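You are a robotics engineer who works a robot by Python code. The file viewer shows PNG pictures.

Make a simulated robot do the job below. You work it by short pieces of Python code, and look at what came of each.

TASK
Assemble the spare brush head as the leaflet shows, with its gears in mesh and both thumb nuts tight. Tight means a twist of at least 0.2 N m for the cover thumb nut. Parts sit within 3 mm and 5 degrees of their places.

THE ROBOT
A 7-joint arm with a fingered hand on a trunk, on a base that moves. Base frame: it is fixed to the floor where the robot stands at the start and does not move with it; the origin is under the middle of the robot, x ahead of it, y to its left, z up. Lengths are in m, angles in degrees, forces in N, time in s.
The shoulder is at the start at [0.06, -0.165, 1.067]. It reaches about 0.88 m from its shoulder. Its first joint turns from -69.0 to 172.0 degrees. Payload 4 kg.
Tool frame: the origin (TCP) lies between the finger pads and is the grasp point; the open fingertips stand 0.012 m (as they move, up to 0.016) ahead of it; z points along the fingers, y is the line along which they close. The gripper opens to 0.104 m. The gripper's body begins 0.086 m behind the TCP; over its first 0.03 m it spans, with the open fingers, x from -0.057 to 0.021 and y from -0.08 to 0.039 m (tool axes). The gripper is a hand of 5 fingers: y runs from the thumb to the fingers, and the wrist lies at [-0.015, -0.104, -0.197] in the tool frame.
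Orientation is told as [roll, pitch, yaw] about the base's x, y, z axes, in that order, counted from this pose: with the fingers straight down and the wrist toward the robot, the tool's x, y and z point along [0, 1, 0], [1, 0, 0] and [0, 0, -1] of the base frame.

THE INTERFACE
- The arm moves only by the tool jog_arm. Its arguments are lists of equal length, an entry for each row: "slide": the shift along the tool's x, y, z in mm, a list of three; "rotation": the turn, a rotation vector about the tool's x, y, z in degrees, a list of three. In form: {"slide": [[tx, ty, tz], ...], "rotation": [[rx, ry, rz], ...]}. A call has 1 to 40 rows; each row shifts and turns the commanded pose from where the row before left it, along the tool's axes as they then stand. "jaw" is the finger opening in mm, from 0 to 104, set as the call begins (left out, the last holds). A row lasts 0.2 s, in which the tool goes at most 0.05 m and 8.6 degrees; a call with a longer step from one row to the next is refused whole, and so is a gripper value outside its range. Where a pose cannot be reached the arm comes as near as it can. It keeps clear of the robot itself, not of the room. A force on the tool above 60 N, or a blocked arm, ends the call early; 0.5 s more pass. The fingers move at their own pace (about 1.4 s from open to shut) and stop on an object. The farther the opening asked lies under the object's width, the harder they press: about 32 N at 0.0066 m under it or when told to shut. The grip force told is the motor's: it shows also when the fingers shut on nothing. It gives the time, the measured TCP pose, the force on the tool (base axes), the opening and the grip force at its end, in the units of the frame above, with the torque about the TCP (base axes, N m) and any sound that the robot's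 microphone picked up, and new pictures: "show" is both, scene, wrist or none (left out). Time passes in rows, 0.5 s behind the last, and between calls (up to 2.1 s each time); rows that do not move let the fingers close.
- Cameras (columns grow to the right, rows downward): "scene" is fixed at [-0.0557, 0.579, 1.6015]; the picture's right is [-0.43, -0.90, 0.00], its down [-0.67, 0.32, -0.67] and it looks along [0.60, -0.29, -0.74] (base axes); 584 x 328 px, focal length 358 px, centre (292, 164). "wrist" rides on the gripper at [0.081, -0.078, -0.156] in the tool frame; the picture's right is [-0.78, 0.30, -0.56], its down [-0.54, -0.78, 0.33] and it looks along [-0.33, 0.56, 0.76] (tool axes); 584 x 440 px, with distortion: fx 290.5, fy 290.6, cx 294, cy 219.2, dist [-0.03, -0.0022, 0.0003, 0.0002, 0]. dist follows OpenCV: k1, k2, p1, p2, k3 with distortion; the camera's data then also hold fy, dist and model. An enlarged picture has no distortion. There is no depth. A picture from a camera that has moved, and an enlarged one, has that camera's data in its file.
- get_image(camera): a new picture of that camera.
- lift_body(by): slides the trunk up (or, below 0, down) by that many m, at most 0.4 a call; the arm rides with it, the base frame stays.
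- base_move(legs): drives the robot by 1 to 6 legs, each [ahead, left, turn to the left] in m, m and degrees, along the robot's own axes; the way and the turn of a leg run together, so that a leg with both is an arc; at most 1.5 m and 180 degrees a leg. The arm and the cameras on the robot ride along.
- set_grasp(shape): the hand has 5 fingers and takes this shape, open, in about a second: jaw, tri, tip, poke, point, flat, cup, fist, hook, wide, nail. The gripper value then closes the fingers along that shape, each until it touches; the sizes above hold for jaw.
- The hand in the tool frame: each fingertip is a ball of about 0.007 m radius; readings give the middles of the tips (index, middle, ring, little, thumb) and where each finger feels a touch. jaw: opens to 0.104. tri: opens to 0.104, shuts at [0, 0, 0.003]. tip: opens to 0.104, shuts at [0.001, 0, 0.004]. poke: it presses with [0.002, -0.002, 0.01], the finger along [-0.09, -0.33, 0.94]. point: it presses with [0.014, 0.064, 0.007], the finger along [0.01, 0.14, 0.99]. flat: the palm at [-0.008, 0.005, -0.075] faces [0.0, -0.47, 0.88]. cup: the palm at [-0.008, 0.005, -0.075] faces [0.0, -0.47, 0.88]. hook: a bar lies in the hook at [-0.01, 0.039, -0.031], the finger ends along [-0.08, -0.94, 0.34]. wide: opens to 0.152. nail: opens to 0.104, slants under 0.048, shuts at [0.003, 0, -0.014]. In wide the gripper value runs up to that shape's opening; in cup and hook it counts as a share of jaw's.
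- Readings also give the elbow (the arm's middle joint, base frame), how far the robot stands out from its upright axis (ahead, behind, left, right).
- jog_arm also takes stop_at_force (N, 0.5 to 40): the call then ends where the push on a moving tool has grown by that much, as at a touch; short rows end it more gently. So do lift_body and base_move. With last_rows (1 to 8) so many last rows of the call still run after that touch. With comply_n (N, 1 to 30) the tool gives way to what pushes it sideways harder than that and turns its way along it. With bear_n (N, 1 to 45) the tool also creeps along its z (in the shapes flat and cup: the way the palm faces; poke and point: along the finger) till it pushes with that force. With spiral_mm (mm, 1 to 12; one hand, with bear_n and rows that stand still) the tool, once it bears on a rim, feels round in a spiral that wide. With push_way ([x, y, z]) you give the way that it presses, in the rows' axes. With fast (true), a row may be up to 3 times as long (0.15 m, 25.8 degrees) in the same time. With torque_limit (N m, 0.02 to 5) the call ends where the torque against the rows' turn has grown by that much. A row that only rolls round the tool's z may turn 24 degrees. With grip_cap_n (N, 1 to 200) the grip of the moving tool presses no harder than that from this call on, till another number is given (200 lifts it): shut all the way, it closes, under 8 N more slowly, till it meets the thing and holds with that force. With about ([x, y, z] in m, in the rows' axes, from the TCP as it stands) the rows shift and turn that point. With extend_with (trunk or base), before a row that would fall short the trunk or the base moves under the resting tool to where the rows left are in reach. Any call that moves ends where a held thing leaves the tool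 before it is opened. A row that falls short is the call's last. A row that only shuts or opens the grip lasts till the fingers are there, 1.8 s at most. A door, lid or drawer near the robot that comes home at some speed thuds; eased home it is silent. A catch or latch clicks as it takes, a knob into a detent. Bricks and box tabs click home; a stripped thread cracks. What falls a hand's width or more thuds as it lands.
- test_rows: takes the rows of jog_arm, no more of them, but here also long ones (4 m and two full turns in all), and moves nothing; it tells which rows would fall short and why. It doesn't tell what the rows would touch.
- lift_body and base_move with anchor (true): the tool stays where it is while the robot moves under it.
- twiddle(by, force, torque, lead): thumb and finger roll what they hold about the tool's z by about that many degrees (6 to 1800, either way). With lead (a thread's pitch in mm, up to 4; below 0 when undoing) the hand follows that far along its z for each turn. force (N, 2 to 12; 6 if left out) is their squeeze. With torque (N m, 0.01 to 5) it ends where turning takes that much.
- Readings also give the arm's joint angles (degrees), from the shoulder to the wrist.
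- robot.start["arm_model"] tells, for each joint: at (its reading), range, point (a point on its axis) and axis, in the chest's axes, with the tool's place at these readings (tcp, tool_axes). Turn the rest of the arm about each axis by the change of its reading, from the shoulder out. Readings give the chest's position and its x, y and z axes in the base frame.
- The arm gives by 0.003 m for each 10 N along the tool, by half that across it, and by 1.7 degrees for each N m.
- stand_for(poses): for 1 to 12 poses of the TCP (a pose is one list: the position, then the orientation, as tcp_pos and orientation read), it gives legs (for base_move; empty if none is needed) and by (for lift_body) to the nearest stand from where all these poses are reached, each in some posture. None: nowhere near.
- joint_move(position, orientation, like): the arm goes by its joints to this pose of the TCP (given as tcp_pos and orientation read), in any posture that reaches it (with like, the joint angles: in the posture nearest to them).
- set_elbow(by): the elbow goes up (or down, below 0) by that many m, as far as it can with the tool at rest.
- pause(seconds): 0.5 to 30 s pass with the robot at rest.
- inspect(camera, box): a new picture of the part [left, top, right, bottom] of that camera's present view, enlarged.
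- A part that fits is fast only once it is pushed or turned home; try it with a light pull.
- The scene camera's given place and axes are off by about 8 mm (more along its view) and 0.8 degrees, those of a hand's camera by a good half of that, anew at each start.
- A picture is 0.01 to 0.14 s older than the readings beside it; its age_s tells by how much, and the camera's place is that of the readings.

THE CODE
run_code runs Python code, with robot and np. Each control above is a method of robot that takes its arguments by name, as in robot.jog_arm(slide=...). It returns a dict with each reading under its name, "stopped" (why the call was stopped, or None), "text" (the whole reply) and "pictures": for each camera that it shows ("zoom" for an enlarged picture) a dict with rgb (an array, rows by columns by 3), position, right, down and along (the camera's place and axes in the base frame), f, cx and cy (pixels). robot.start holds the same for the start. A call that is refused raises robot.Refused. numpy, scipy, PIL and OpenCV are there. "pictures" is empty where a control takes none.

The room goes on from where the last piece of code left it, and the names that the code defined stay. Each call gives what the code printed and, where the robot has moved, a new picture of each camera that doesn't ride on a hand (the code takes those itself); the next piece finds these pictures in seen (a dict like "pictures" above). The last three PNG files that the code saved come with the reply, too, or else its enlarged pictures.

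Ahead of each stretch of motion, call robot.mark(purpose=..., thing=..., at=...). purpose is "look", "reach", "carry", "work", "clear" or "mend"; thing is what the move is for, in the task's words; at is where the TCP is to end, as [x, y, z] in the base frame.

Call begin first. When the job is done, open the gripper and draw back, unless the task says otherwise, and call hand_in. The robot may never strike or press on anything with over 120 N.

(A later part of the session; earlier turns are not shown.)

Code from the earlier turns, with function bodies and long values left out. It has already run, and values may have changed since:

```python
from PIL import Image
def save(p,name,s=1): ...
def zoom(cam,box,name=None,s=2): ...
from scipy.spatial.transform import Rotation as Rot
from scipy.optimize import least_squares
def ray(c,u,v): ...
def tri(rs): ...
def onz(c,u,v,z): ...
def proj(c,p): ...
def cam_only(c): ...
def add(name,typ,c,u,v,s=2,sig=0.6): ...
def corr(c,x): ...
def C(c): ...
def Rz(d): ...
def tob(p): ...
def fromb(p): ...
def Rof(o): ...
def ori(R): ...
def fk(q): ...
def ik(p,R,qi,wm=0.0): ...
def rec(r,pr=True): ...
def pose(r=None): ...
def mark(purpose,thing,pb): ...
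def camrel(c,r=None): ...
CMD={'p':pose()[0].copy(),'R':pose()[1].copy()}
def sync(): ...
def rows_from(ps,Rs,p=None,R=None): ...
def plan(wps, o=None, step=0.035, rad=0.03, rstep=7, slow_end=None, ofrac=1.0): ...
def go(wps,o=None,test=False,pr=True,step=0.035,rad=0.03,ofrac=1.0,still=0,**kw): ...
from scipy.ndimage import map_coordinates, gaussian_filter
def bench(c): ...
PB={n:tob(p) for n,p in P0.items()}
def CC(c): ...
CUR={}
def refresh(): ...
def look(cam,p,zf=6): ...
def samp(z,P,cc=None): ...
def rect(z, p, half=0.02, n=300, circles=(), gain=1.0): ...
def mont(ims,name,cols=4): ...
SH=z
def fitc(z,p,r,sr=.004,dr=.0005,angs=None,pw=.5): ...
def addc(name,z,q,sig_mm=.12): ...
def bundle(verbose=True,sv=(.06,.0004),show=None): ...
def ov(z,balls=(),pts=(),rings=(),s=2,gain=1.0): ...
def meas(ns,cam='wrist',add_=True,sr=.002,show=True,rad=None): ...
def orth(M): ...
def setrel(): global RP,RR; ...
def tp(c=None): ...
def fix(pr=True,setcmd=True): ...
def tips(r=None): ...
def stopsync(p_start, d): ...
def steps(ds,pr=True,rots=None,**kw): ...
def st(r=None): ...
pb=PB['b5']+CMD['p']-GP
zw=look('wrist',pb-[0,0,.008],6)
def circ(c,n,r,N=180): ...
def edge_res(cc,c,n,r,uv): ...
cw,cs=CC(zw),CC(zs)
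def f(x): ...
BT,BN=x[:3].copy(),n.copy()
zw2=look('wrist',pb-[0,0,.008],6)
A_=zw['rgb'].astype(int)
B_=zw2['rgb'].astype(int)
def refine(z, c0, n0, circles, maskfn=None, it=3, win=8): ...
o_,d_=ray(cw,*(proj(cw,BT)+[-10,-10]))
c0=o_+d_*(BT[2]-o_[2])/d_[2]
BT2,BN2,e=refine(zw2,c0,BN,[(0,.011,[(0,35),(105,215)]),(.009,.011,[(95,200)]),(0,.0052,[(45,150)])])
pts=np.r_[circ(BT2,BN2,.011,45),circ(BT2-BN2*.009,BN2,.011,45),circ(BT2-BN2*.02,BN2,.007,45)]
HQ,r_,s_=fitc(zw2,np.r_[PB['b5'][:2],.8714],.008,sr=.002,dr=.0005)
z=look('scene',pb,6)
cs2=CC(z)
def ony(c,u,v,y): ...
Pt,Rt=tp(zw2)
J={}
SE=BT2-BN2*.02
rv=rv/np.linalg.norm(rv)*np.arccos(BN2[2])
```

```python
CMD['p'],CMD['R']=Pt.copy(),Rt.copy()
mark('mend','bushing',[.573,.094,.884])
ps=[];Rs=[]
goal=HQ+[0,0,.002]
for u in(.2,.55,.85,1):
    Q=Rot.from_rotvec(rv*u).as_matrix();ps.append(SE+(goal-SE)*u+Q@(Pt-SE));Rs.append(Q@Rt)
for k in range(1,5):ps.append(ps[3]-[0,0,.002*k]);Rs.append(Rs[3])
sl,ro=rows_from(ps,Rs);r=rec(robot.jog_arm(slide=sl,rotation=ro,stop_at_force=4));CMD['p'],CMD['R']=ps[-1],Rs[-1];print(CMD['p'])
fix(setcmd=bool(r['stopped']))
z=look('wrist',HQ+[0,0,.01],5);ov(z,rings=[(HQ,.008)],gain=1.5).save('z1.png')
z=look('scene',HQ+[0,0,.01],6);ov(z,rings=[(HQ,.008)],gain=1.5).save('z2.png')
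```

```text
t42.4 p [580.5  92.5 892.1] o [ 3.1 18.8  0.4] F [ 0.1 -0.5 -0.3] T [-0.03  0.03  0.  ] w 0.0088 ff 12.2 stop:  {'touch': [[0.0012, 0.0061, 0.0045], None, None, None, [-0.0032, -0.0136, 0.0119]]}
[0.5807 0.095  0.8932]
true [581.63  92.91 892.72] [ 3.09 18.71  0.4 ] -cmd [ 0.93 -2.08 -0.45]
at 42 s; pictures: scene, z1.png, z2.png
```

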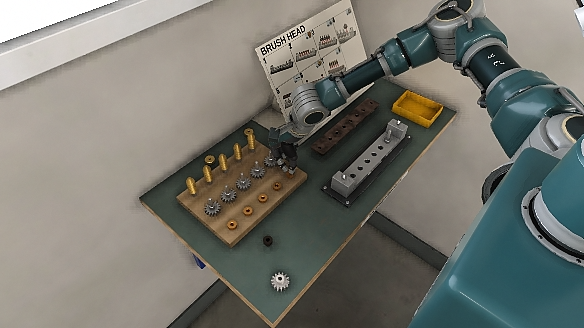

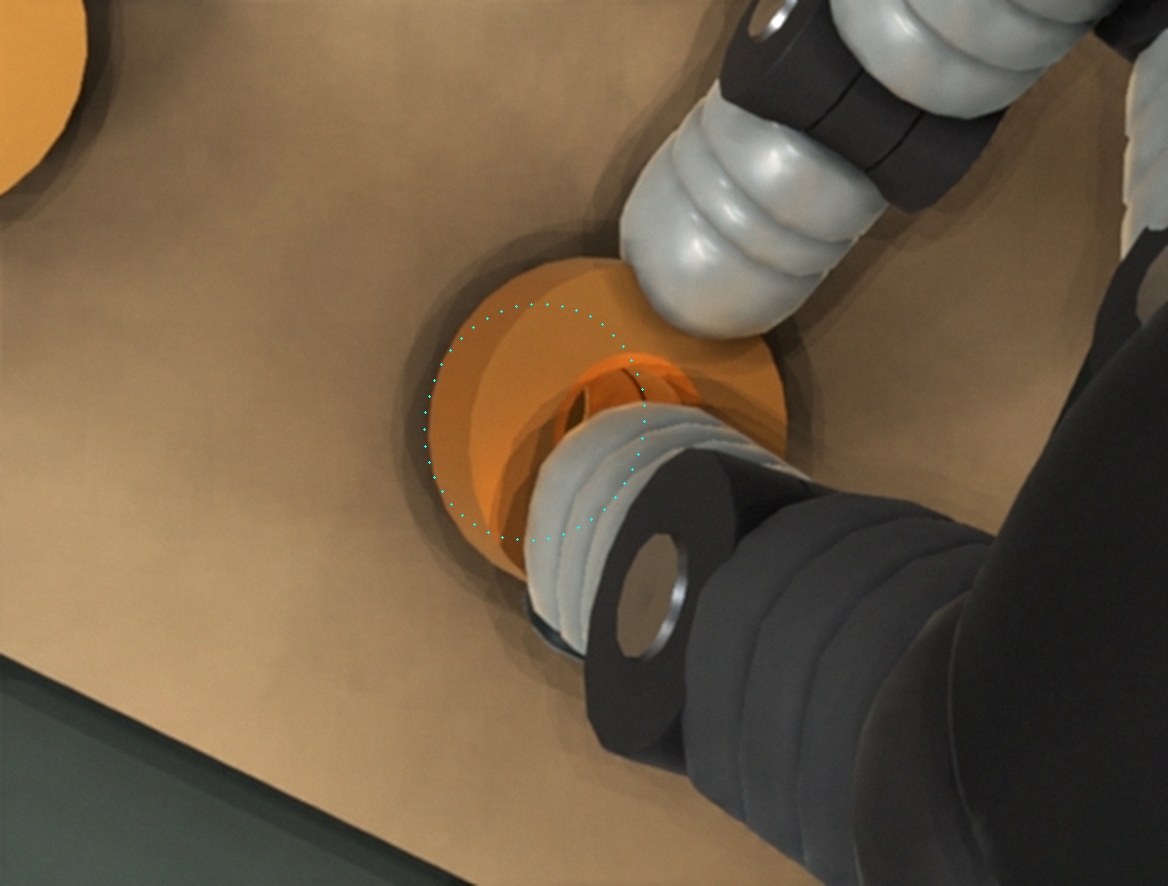

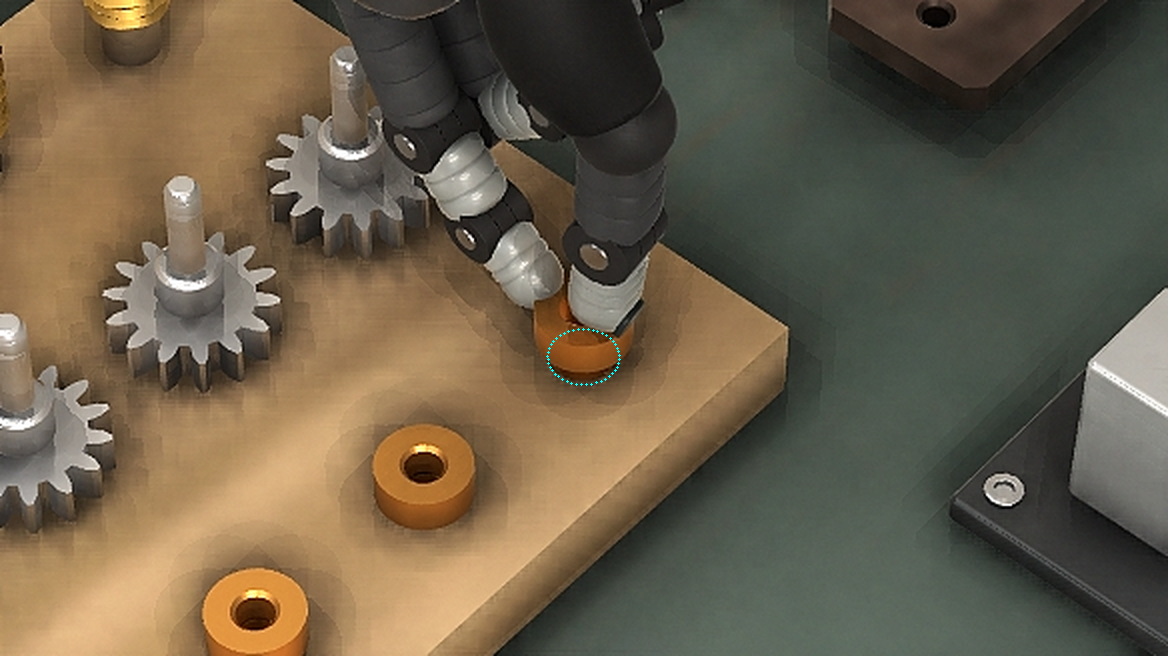

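```python
r=steps([[0,0,-.001],[0,0,0]],jaw=27)
r=go([[.578,.094,.915],[.574,.094,.94]],[0,0,0],rad=.015)
r=rec(robot.set_grasp(shape='nail'));print(r['fingertips'])
mark('reach','bushing',[.574,.094,.872])
r=go([[.574,.094,.905]],jaw=34,still=3);print(r['fingertips']);fix(setcmd=False);T=tips()
z=look('wrist',(T[0]+T[4])/2-[0,0,.015],3);ov(z,[(T[0],.007),(T[4],.007)],rings=[(PB['b5'],.011)],gain=1.3).save('z1.png')
z=look('scene',(T[0]+T[4])/2-[0,0,.015],6);ov(z,[(T[0],.007),(T[4],.007)],rings=[(PB['b5'],.011)],gain=1.3).save('z2.png')
```

```text
t44.0 p [581.6  93.6 890.6] o [ 3.1 18.8  0.4] F [0.5 0.4 0.7] T [-0.01 -0.01  0.03] w 0.0277 ff 0.1 stop:  {}
t45.3 p [574.3  91.8 938.3] o [ 0.2  0.  -0.3] F [-0.2 -0.3  0.7] T [-0.02 -0.04  0.01] w 0.0277 ff 0.1 stop:  {}
t46.2 p [573.9  91.5 939.2] o [ 0.2  0.1 -0.3] F [ 0.1 -0.3 -0.7] T [ 0.   -0.02 -0.02] w 0.0941 ff 0.1 stop:  {}
[[-0.0002, 0.0542, 0.004], [-0.0083, -0.0049, -0.0471], [-0.025, -0.007, -0.0554], [-0.0369, -0.0079, -0.0615], [0.0, -0.0584, 0.0021]]
t48.0 p [573.3  90.6 903.8] o [ 0.2  0.1 -0.3] F [-0.5 -0.1  0.1] T [0.   0.01 0.03] w 0.0352 ff 0.1 stop:  {'mean force': [0.08, -0.07, 0.02]}
[[0.0031, 0.0237, -0.0142], [-0.009, -0.0037, -0.0478], [-0.0253, -0.0067, -0.0556], [-0.0379, -0.0091, -0.0619], [0.0008, -0.0245, -0.0156]]
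true [574.34  90.32 904.55] [ 0.28 -0.02 -0.16] -cmd [ 0.34 -3.68 -0.45]
at 48 s; pictures: scene, z1.png, z2.png
```

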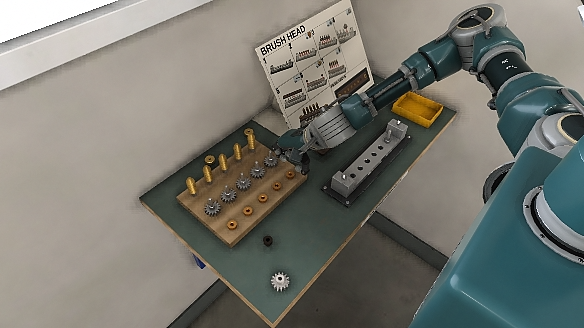

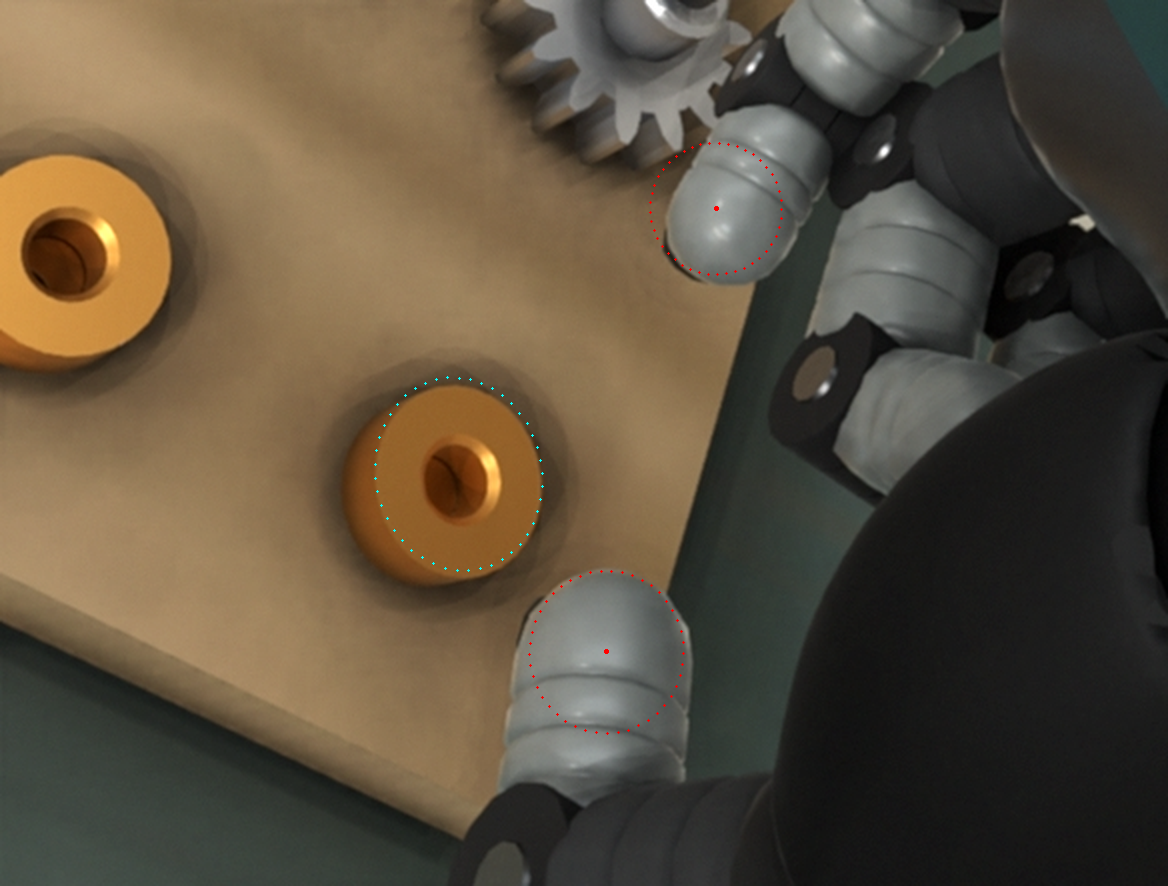

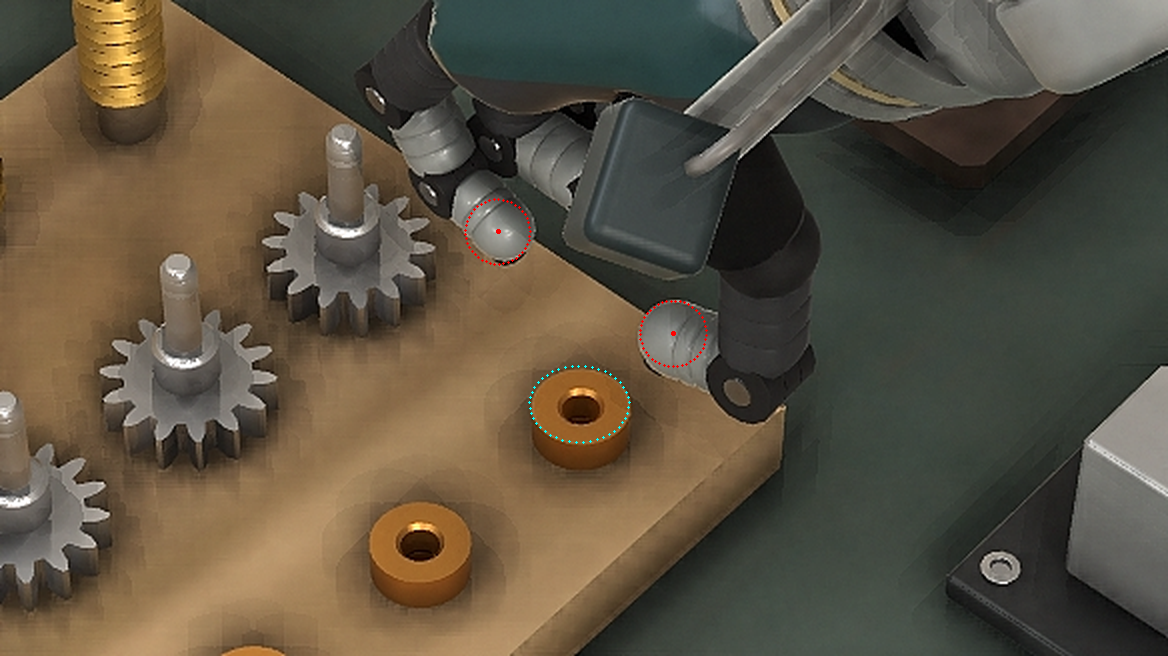

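```python
Pt,Rt=tp();cs2=CC(z)
for n,(u,v) in {'dip':(431,190),'pip':(374,97),'th_ip':(737,392)}.items():
    p=ony(cs2,u/2,v/2,Pt[1]+.0105);print(n,p*1000,Rt.T@(p-Pt)*1000)
zq=look('wrist',(T[0]+T[4])/2-[0,0,.015],3)
for u,v in((729,221),(604,655)):
    print(Rt.T@(onz(CC(zq),u/2,v/2,Pt[2]+.015)-Pt)*1000)
o=meas(['b5','b4','b3'],add_=False)
```

```text
dip [610.6374 100.8165 929.1861] [ 10.7212  36.2785 -24.5758]
pip [626.8122 100.8165 946.868 ] [ 10.8531  52.4581 -42.2529]
th_ip [524.5346 100.8165 929.5888] [ 10.4883 -49.8238 -25.0032]
[  1.5896  22.7528 -14.9861]
[  0.6166 -24.7376 -15.0039]
b5 [-0.82 -0.25  0.  ] 10.93 0.338
b4 [ 0.02 -0.8   0.  ] 10.95 0.47
b3 [ 0.01 -1.    0.  ] 10.97 0.509
at 48 s; pictures: m.png
```

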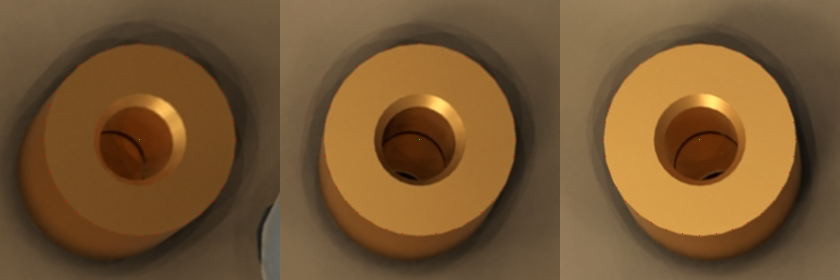

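```python
def ontool(c,u,v,x):
    o,d=ray(c,u,v);o=Rt.T@(o-Pt);d=Rt.T@d;return (o+d*(x-o[0])/d[0])*1000
cq=CC(zq)
print('mid dip',ontool(cq,817/2,372/2,-.001),'mid pip',ontool(cq,874/2,141/2,-.002),'ring?',ontool(cq,1030/2,275/2,-.017),'idx dip',ontool(cq,752/2,60/2,.0105))
print('mid pip scene',ontool(cs2,492/2,146/2,-.002))
def onx(c,u,v,x):
    o,d=ray(c,u,v);return o+d*(x-o[0])/d[0]
for n,(u,v) in {'posttop':(575,308),'postcollar':(554,378),'stud2top':(648,229),'stud2base':(641,258)}.items():print(n,onx(CC(SH),u/2,v/2,.449)*1000)
for n in PB:print(n,np.round(PB[n]*1000,1),end='; ')
zz=look('scene',[.449,-.21,.9]);save(zz,'z1.png',2);SH2=zz
```

```text
mid dip [ -1.       1.2305 -34.1406] mid pip [ -2.      29.1597 -32.1274] ring? [-17.      19.0001 -41.5688] idx dip [ 10.5     34.2342 -25.2119]
mid pip scene [ -2.      30.0241 -32.8381]
posttop [ 449.     -193.3024  915.0067]
postcollar [ 449.     -193.0611  880.4302]
stud2top [ 449.     -242.1283  919.9951]
stud2base [ 449.     -244.3235  904.4409]
b1 [573.4 301.6 880.4]; b2 [573.5 249.7 880.4]; b3 [573.6 197.7 880.4]; b4 [573.6 145.7 880.4]; b5 [573.6  93.8 880.4]; g1top [642.9 302.1 918.6]; g2top [643.2 250.1 918.6]; g3top [643.3 198.3 918.6]; g4top [643.2 146.4 918.6]; br1 [711.8 302.9 941.6]; br2 [712.1 251.2 941.6]; traycorner [742.2 338.  872.5]; traycorner2 [542.9 337.6 872.5]; wg [401.3 322.  871.6]; dark [486.1 271.5 870.7]; h1 [449.  -20.  871.5]; h2 [448.9 -55.  871.6]; h3 [449.  -89.9 871.5]; h4 [ 449.  -124.8  871.6]; h5 [ 449.1 -159.7  871.5]; scr1 [484.3  54.4 860.4]; scr2 [412.4  54.6 860.4]; scr3 [ 413.  -266.1  860.4]; c0 [578.7 -39.5 873.9]; c1 [578.9 -89.2 873.9]; c2 [ 578.9 -124.   873.9]; postA [423.4  42.6 902. ]; postB [474.4  42.8 902. ]; postC [423.9  15.4 902. ]; postD [474.4  15.  902.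 ]; stud [447.9  31.7 918.7]; br3 [712.2 199.6 941.6]; br4 [711.6 148.2 941.6]; br5 [711.7  96.9 941.6]; g5top [642.6  95.2 918.6]; nut2 [785.7  41.6 865.3]; traycorner3 [742.5  58.3 872.5]; traycorner4 [543.5  58.6 872.5]; tipA0 [ 516.9  229.7 1077. ]; tipA4 [ 399.2  229.6 1076.8];
at 48 s; pictures: z1.png
```

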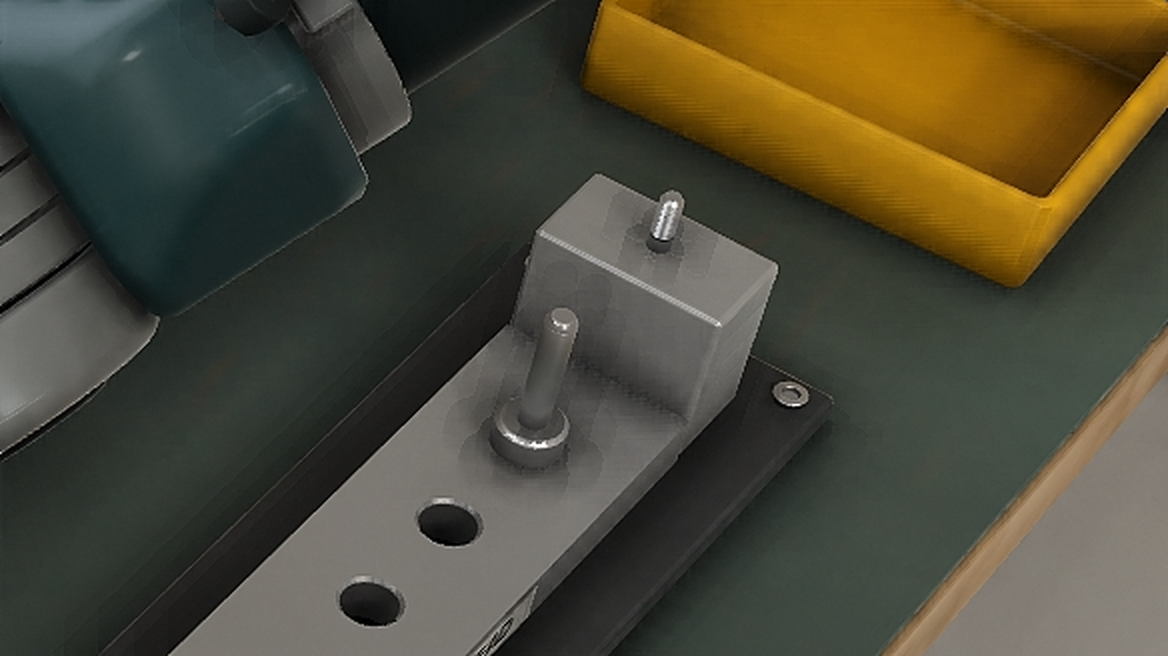

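```python
CMD['p'],CMD['R']=tp()
NP=np.array([.0014,-.001,0])
def tcp_for(q,z,yaw,off=NP):
    v=Rof([0,0,yaw])@off;return np.array([q[0]-v[0],q[1]-v[1],z])
t=tcp_for(o['b5'],.869,15)
r=go([[t[0],t[1],.89],t],[0,0,15],ofrac=.8,rad=.01)
r=steps([[0,0,-.0007]]*12,stop_at_force=2.5);print(r['fingertips']);fix(setcmd=False);T=tips()
def intool(q):
    p,R=tp();return np.round(R.T@(q-p)*1000,2)
o=meas(['b5'],add_=False,show=False);print(intool(o['b5']))
z=look('wrist',PB['b5'],4);ov(z,[(T[0],.007),(T[4],.007)],rings=[(o['b5'],.011)],gain=1.3).save('z1.png')
z=look('scene',PB['b5'],6);ov(z,[(T[0],.007),(T[4],.007)],rings=[(PB['b5'],.011)],gain=1.3).save('z2.png')
```

```text
t49.4 p [572.4  93.8 868.7] o [ 0.2  0.2 15. ] F [ 0.7 -0.5 -0.7] T [ 0.02  0.02 -0.01] w 0.0344 ff 0.1 stop:  {}
t51.6 p [574.   94.2 865.1] o [ 0.2  0.1 14.9] F [ 0.3 -0.5  2.3] T [ 0.01 -0.    0.03] w 0.034 ff 0.1 stop: stopped in row 9: the force on the tool changed by as much as was asked; the commanded pos {'touch': [[0.0059, 0.0194, -0.0062], None, None, None, None]}
[[0.0031, 0.0237, -0.0142], [-0.0089, -0.0039, -0.0469], [-0.0248, -0.0073, -0.055], [-0.0379, -0.0091, -0.0619], [0.0015, -0.0248, -0.0153]]
true [573.47  93.95 865.31] [ 0.07  0.09 14.88] -cmd [-0.69  1.53  0.1 ]
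b5 [-1.62  0.13  0.  ] 10.89 0.336
[  0.34  -1.42 -15.12]
at 52 s; pictures: scene, z1.png, z2.png
```

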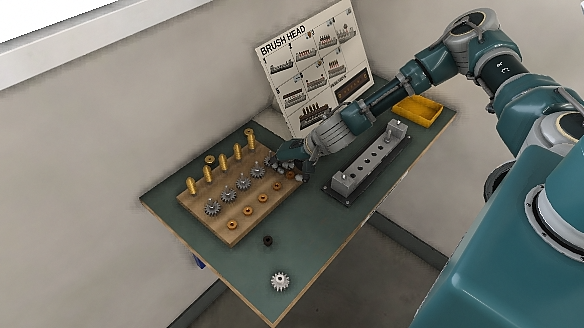

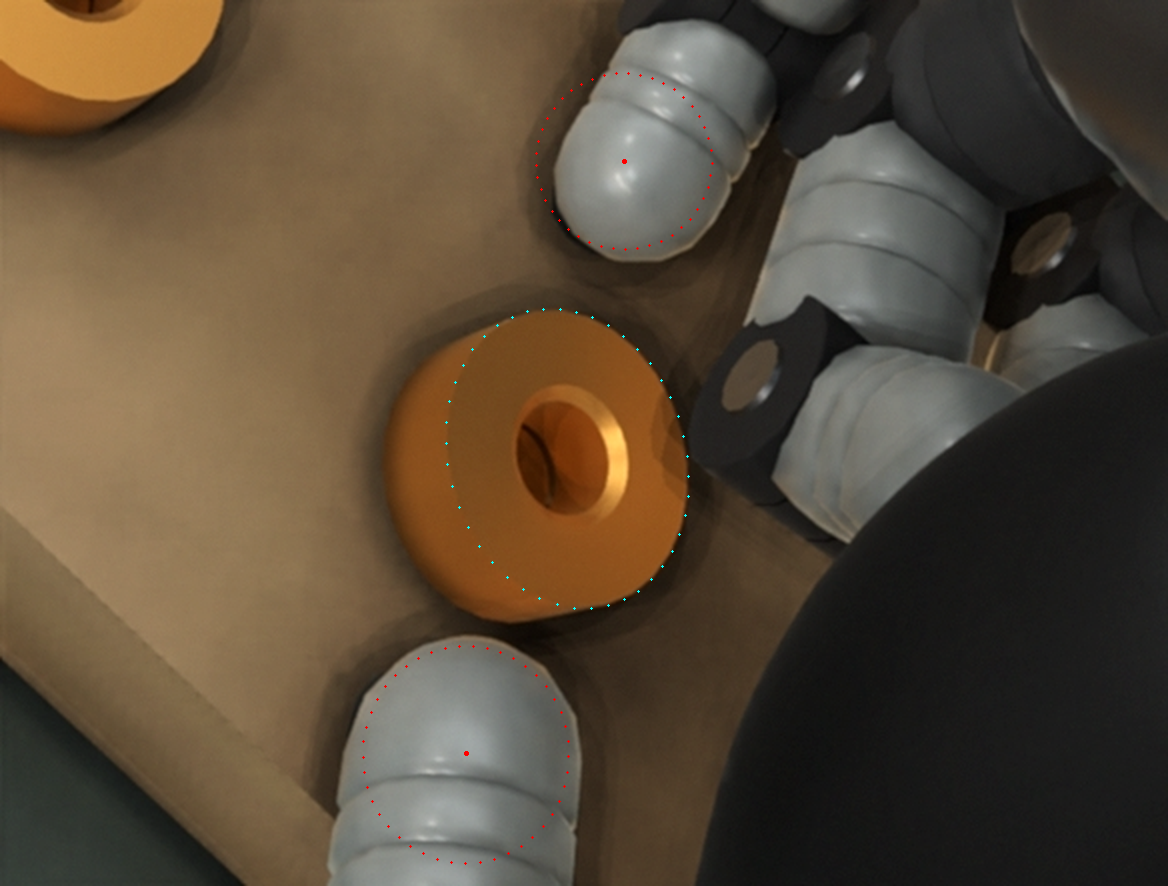

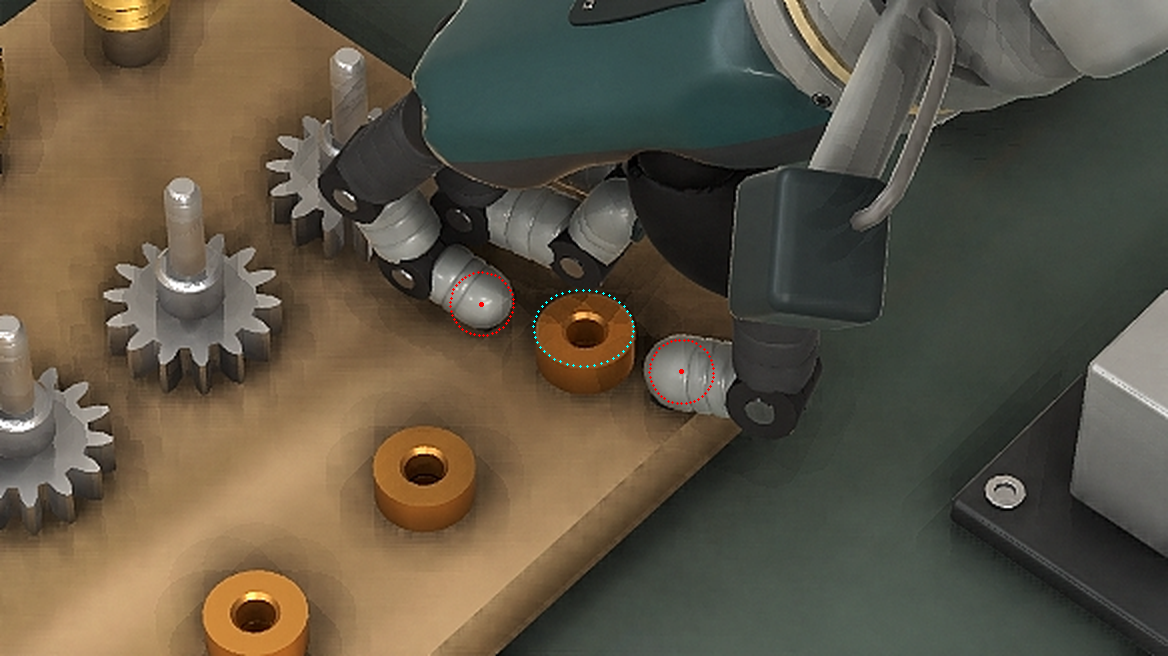

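```python
CMD['p'],CMD['R']=tp()
d=CMD['R']@np.array([-.0009,-.0003,0])
r=steps([d,[0,0,0],[0,0,0],[0,0,0]],jaw=0,grip_cap_n=6,bear_n=2);print(r['fingertips']);fix();T=tips()
z=look('wrist',PB['b5'],4);ov(z,rings=[(o['b5'],.011)],gain=1.3).save('z1.png')
z=look('scene',PB['b5'],6);ov(z,rings=[(PB['b5'],.011)],gain=1.3).save('z2.png')
```

```text
t54.3 p [572.4  92.4 865. ] o [ 0.2  0.2 14.9] F [ 1.3 -0.9  3. ] T [-0.02  0.01 -0.02] w 0.0167 ff 6.0 stop:  {'mean force': [2.4, -0.7, 1.91], 'touch': [[0.0039, 0.0122, -0.0113], None, None, None, [0.0013, -0.011, -0.0133]]}
[[0.0029, 0.0149, -0.0143], [-0.0078, -0.0023, -0.0576], [-0.0251, -0.0058, -0.0657], [-0.0367, -0.0058, -0.0708], [0.0024, -0.0177, -0.0156]]
true [573.35  93.25 865.18] [ 0.13  0.19 14.86] -cmd [-0.05  0.25 -0.13]
at 54 s; pictures: scene, z1.png, z2.png
```

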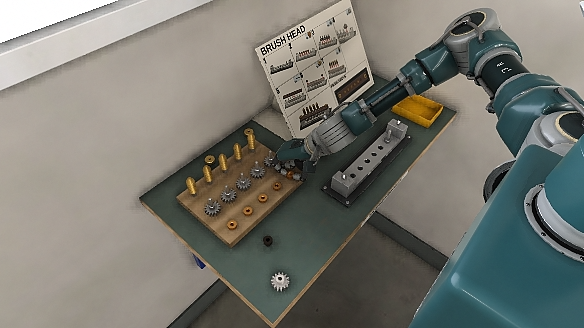

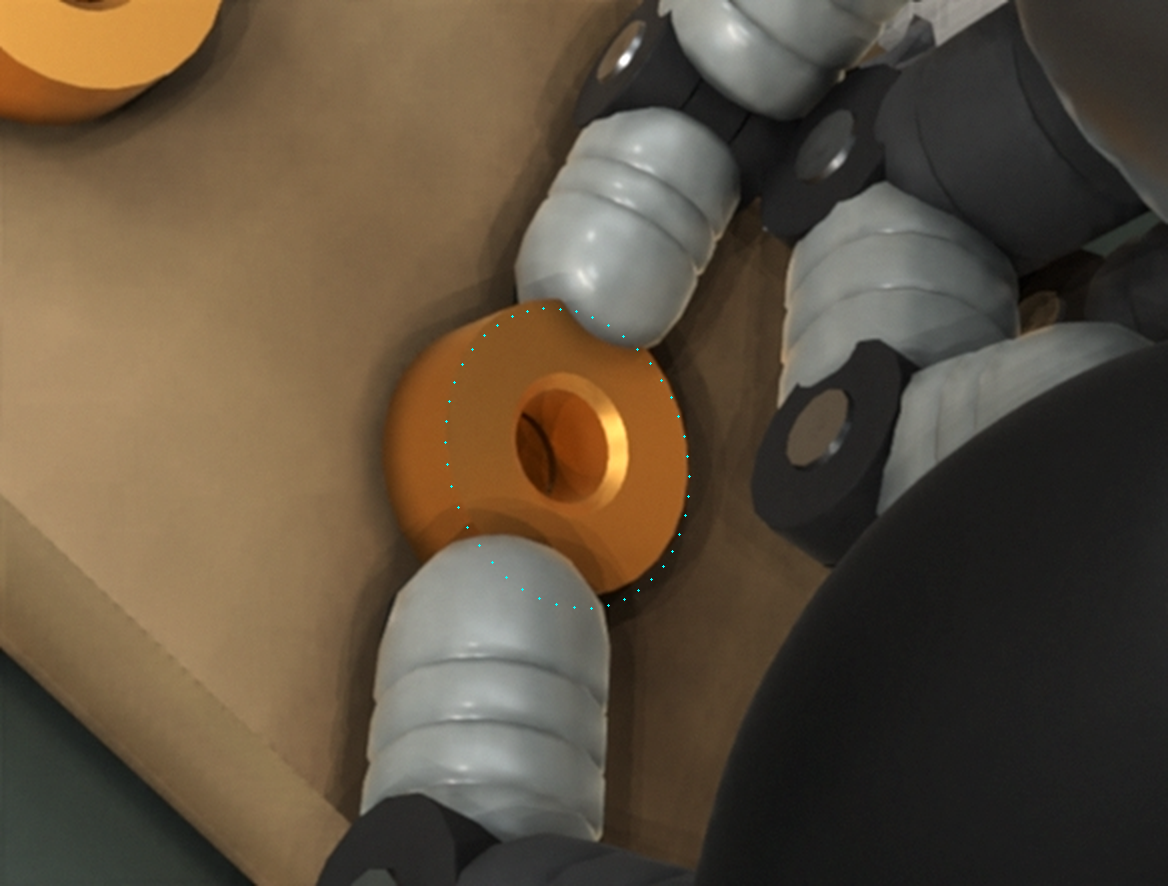

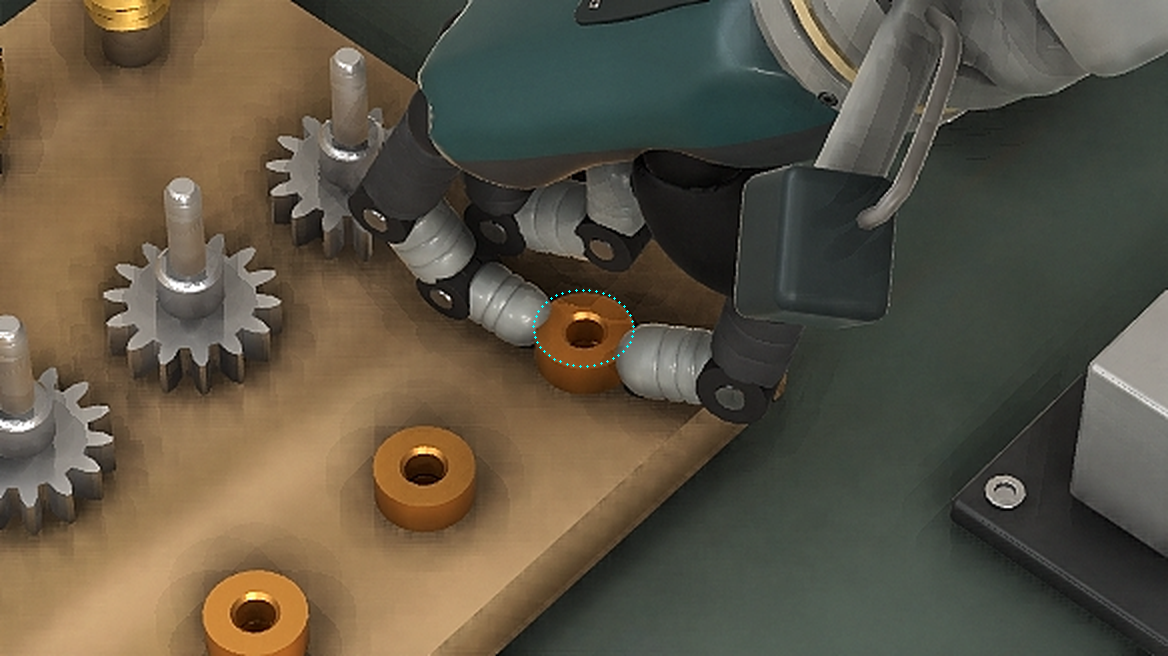

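```python
mark('carry','bushing',[.449,-.020,.866])
GP=CMD['p'].copy();o=meas(['b5'],add_=False,show=False);Pt,Rt=tp();INH=Rt.T@(o['b5']-Pt);print(INH)
r=steps([[0,0,d] for d in(.002,.005,.008,.006)]);fix(setcmd=False)
def held(prior,circles=None,zf=5,L=.02):
    Pt,Rt=tp();c0=Pt+Rt@prior;z=look('wrist',c0-[0,0,.005],zf)
    c_,n_,e=refine(z,c0,-Rt[:,2],circles or [(0,.011,[(0,30),(290,360),(115,205)]),(.009,.011,[(135,215)]),(0,.0052,[(0,200),(320,360)])],win=12)
    print('top in tool',np.round(Rt.T@(c_-Pt)*1000,2),'axis',np.round(np.degrees(n_[:2]),1),'e',round(e,3),'end',np.round((c_-n_*L)*1000,2))
    pts=np.r_[circ(c_,n_,.011,45),circ(c_-n_*.009,n_,.011,45),circ(c_,n_,.0052,30),circ(c_-n_*L,n_,.007,30)]
    ov(z,pts=pts,gain=1.4).save('z1.png');return c_,n_,z
c_,n_,z=held(INH)
z=look('scene',c_,6);ov(z,rings=[(c_,.011)],gain=1.3).save('z2.png')
```

```text
b5 [-0.88  0.65  0.  ] 10.9 0.269
[ 0.0013 -0.0003 -0.0152]
t55.6 p [572.7  93.8 884.6] o [ 0.2  0.2 14.9] F [ 0.4  0.5 -0.5] T [ 0.01 -0.02 -0.03] w 0.0163 ff 6.0 stop:  {'touch': [[0.0039, 0.0113, -0.0128], None, None, None, [0.0002, -0.0111, -0.0128]]}
true [573.82  94.01 884.49] [ 0.18  0.06 14.94] -cmd [ 0.46  0.76 -1.69]
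top in tool [  0.83   0.36 -14.09] axis [-0.7  0.3] e 0.057 end [574.22  94.77 878.59]
at 56 s; pictures: scene, z1.png, z2.png
```

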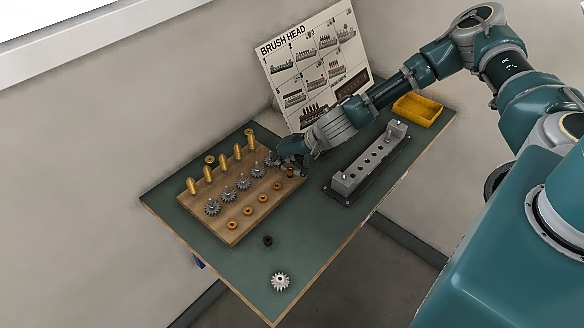

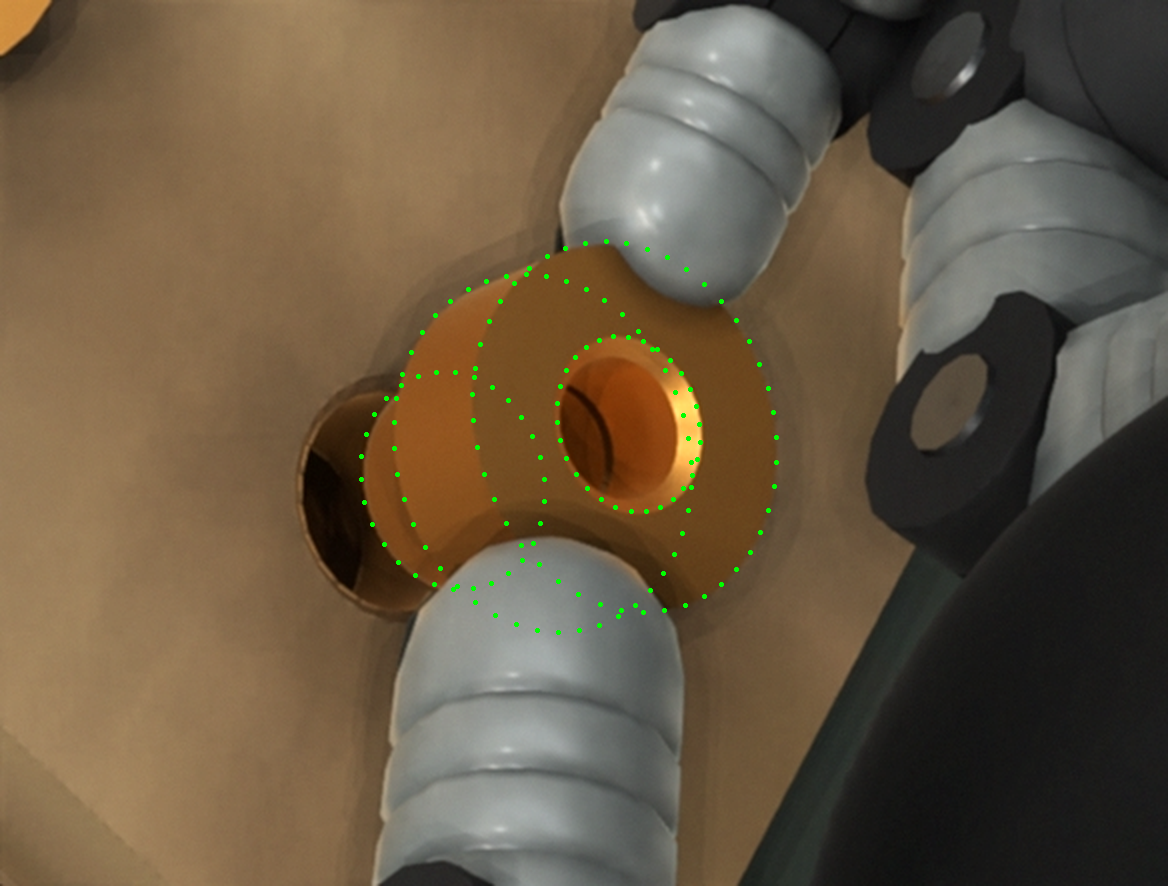

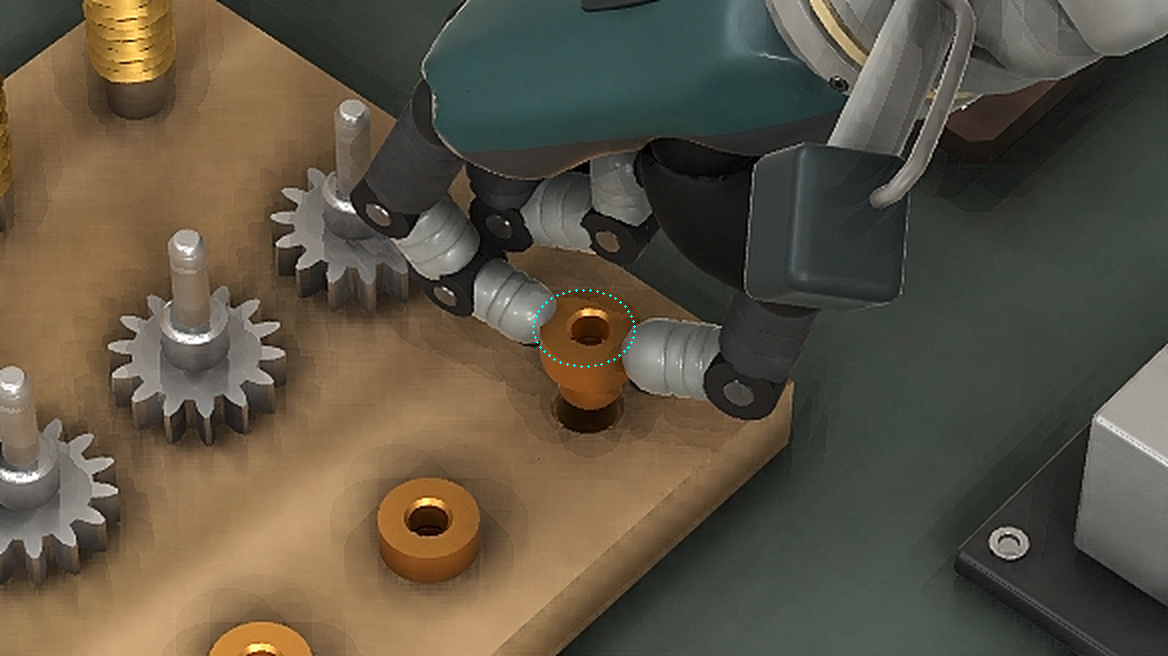

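```python
Pt,Rt=tp();INH=Rt.T@(c_-Pt);CMD['p'],CMD['R']=Pt,Rt
t=tcp_for(PB['h1'],.8895,15,INH*[1,1,0])
r=go([[.565,.085,.935],[t[0]+.005,t[1],.935],t],[0,0,15],rad=.025,step=.03);fix(setcmd=False)
c_,n_,z=held(INH)
def hole(z,p,r=.008,angs=None,sr=.002):
    q,r_,s_=fitc(z,p,r,sr=sr,dr=.00005,angs=angs);print('hole',np.round(q*1000,2),round(r_*1000,2),round(s_,3));return q
q=hole(z,PB['h1'],angs=np.arange(60,220,3))
pts=np.r_[circ(c_,n_,.011,45),circ(c_-n_*.02,n_,.007,30)]
ov(z,pts=pts,rings=[(q,.008)],gain=1.4).save('z1.png')
zs=look('scene',c_-[0,0,.015],6);ov(zs,rings=[(c_,.011),(PB['h1'],.008),(PB['h2'],.008)],gain=1.3).save('z2.png');save(CUR['wrist'],'w.png',2)
```

```text
t58.4 p [447.  -20.5 890.9] o [-0.2  0.  15. ] F [0.1 0.5 0.2] T [-0.01 -0.03  0.  ] w 0.0162 ff 6.5 stop:  {'touch': [[0.0041, 0.0114, -0.0127], None, None, None, [0.001, -0.0105, -0.0126]]}
true [447.89 -22.03 891.04] [-0.29  0.08 15.02] -cmd [-1.02 -1.11  1.54]
top in tool [  0.56   0.62 -13.71] axis [-0.2  1.1] e 0.053 end [448.42 -21.66 884.74]
hole [448.15 -20.57 871.54] 7.94 0.466
at 58 s; pictures: scene, z1.png, z2.png, w.png
```

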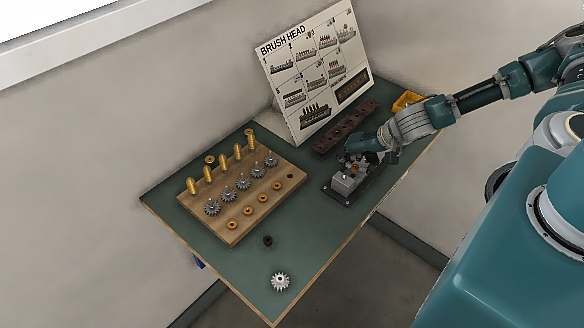

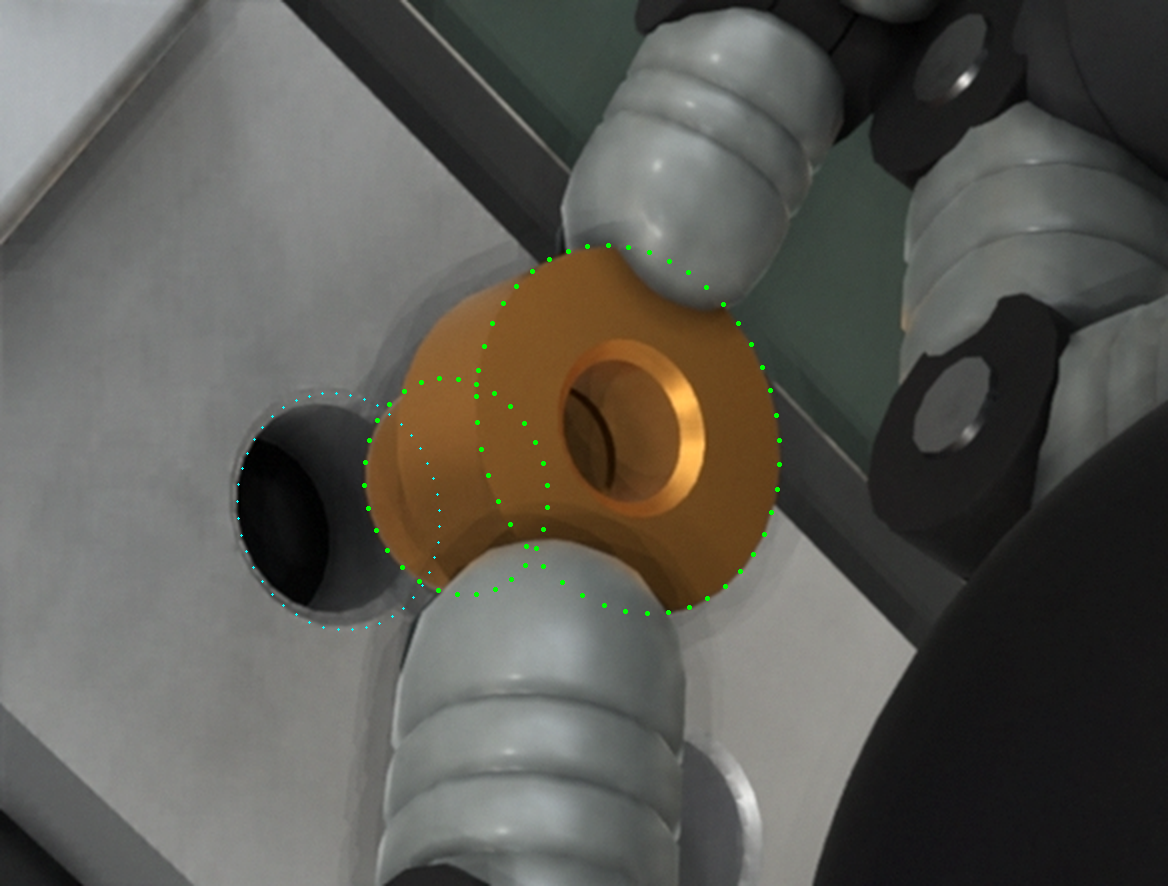

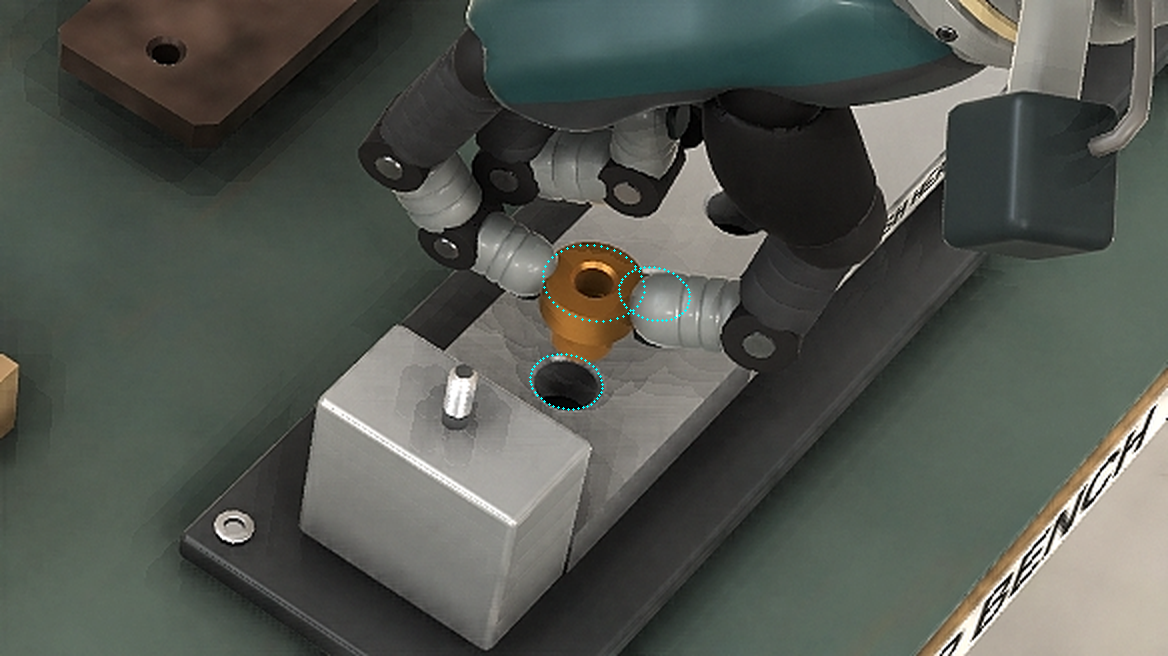

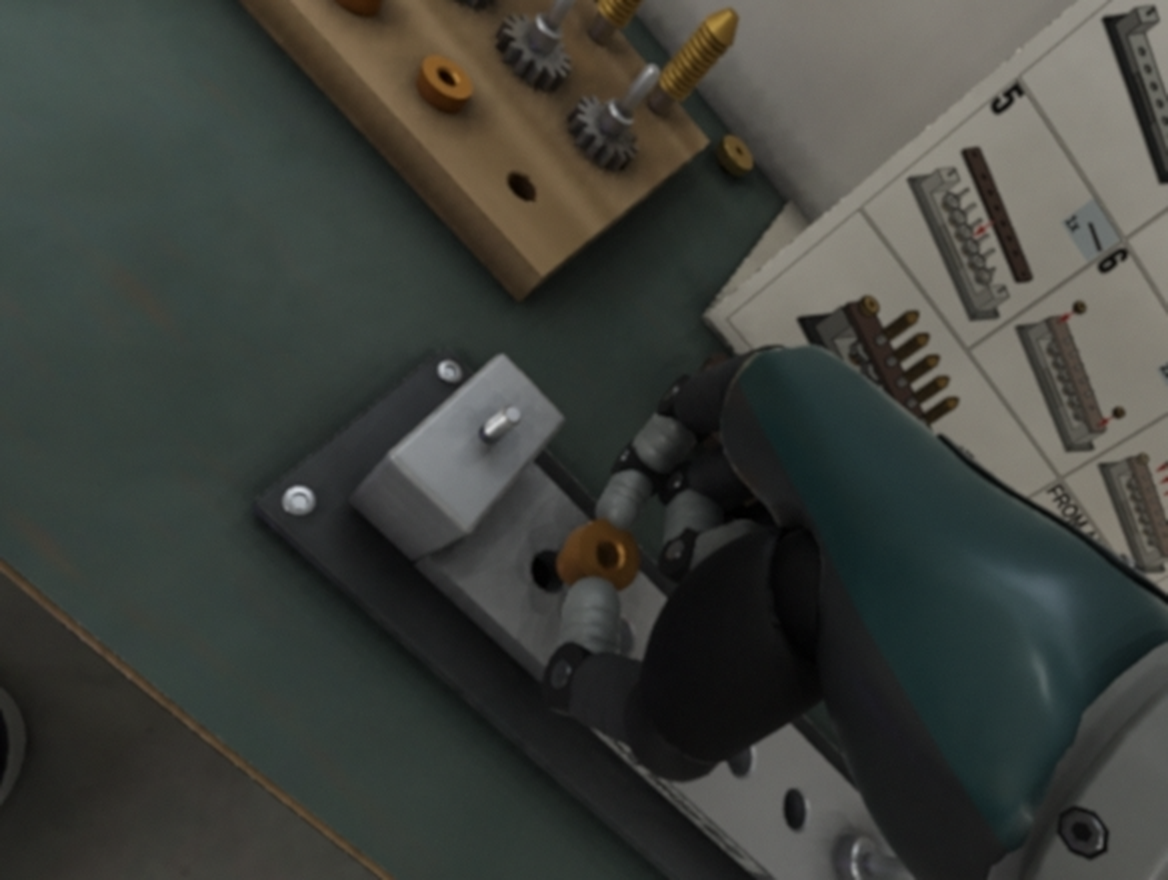

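```python
CMD['p'],CMD['R']=tp()
r=steps([[.0003,.0007,-.004],[.0001,.0003,-.005],[0,0,-.002]])
r=steps([[0,0,-.0015]]*12,stop_at_force=3);fix(setcmd=False)
c_,n_,z=held(INH)
zs=look('scene',c_-[0,0,.005],6);ov(zs,rings=[(PB['h1']+[0,0,.009],.011),(PB['h2'],.008)],gain=1.3).save('z2.png')
```

```text
t59.5 p [448.1 -20.8 880. ] o [-0.2  0.  14.9] F [-0.3  0.2 -0.5] T [-0.03 -0.02  0.  ] w 0.0162 ff 6.0 stop:  {'touch': [[0.0038, 0.0108, -0.0139], None, None, None, [0.0008, -0.0106, -0.0128]]}
t62.6 p [449.9 -21.8 865.2] o [-0.3  0.  14.9] F [-0.3  0.5  0.1] T [-0.05  0.01 -0.02] w 0.0163 ff 5.4 stop: stopped in row 12: the force on the tool changed by as much as was asked; the commanded po {'touch': [[0.0042, 0.0104, -0.0135], None, None, None, [0.0011, -0.011, -0.012]]}
true [449.96 -20.99 866.02] [-0.24 -0.12 14.93] -cmd [1.67 0.04 0.41]
top in tool [  0.68   0.48 -14.21] axis [0.4 0.5] e 0.042 end [450.07 -20.33 860.23]
at 63 s; pictures: scene, z1.png, z2.png
```

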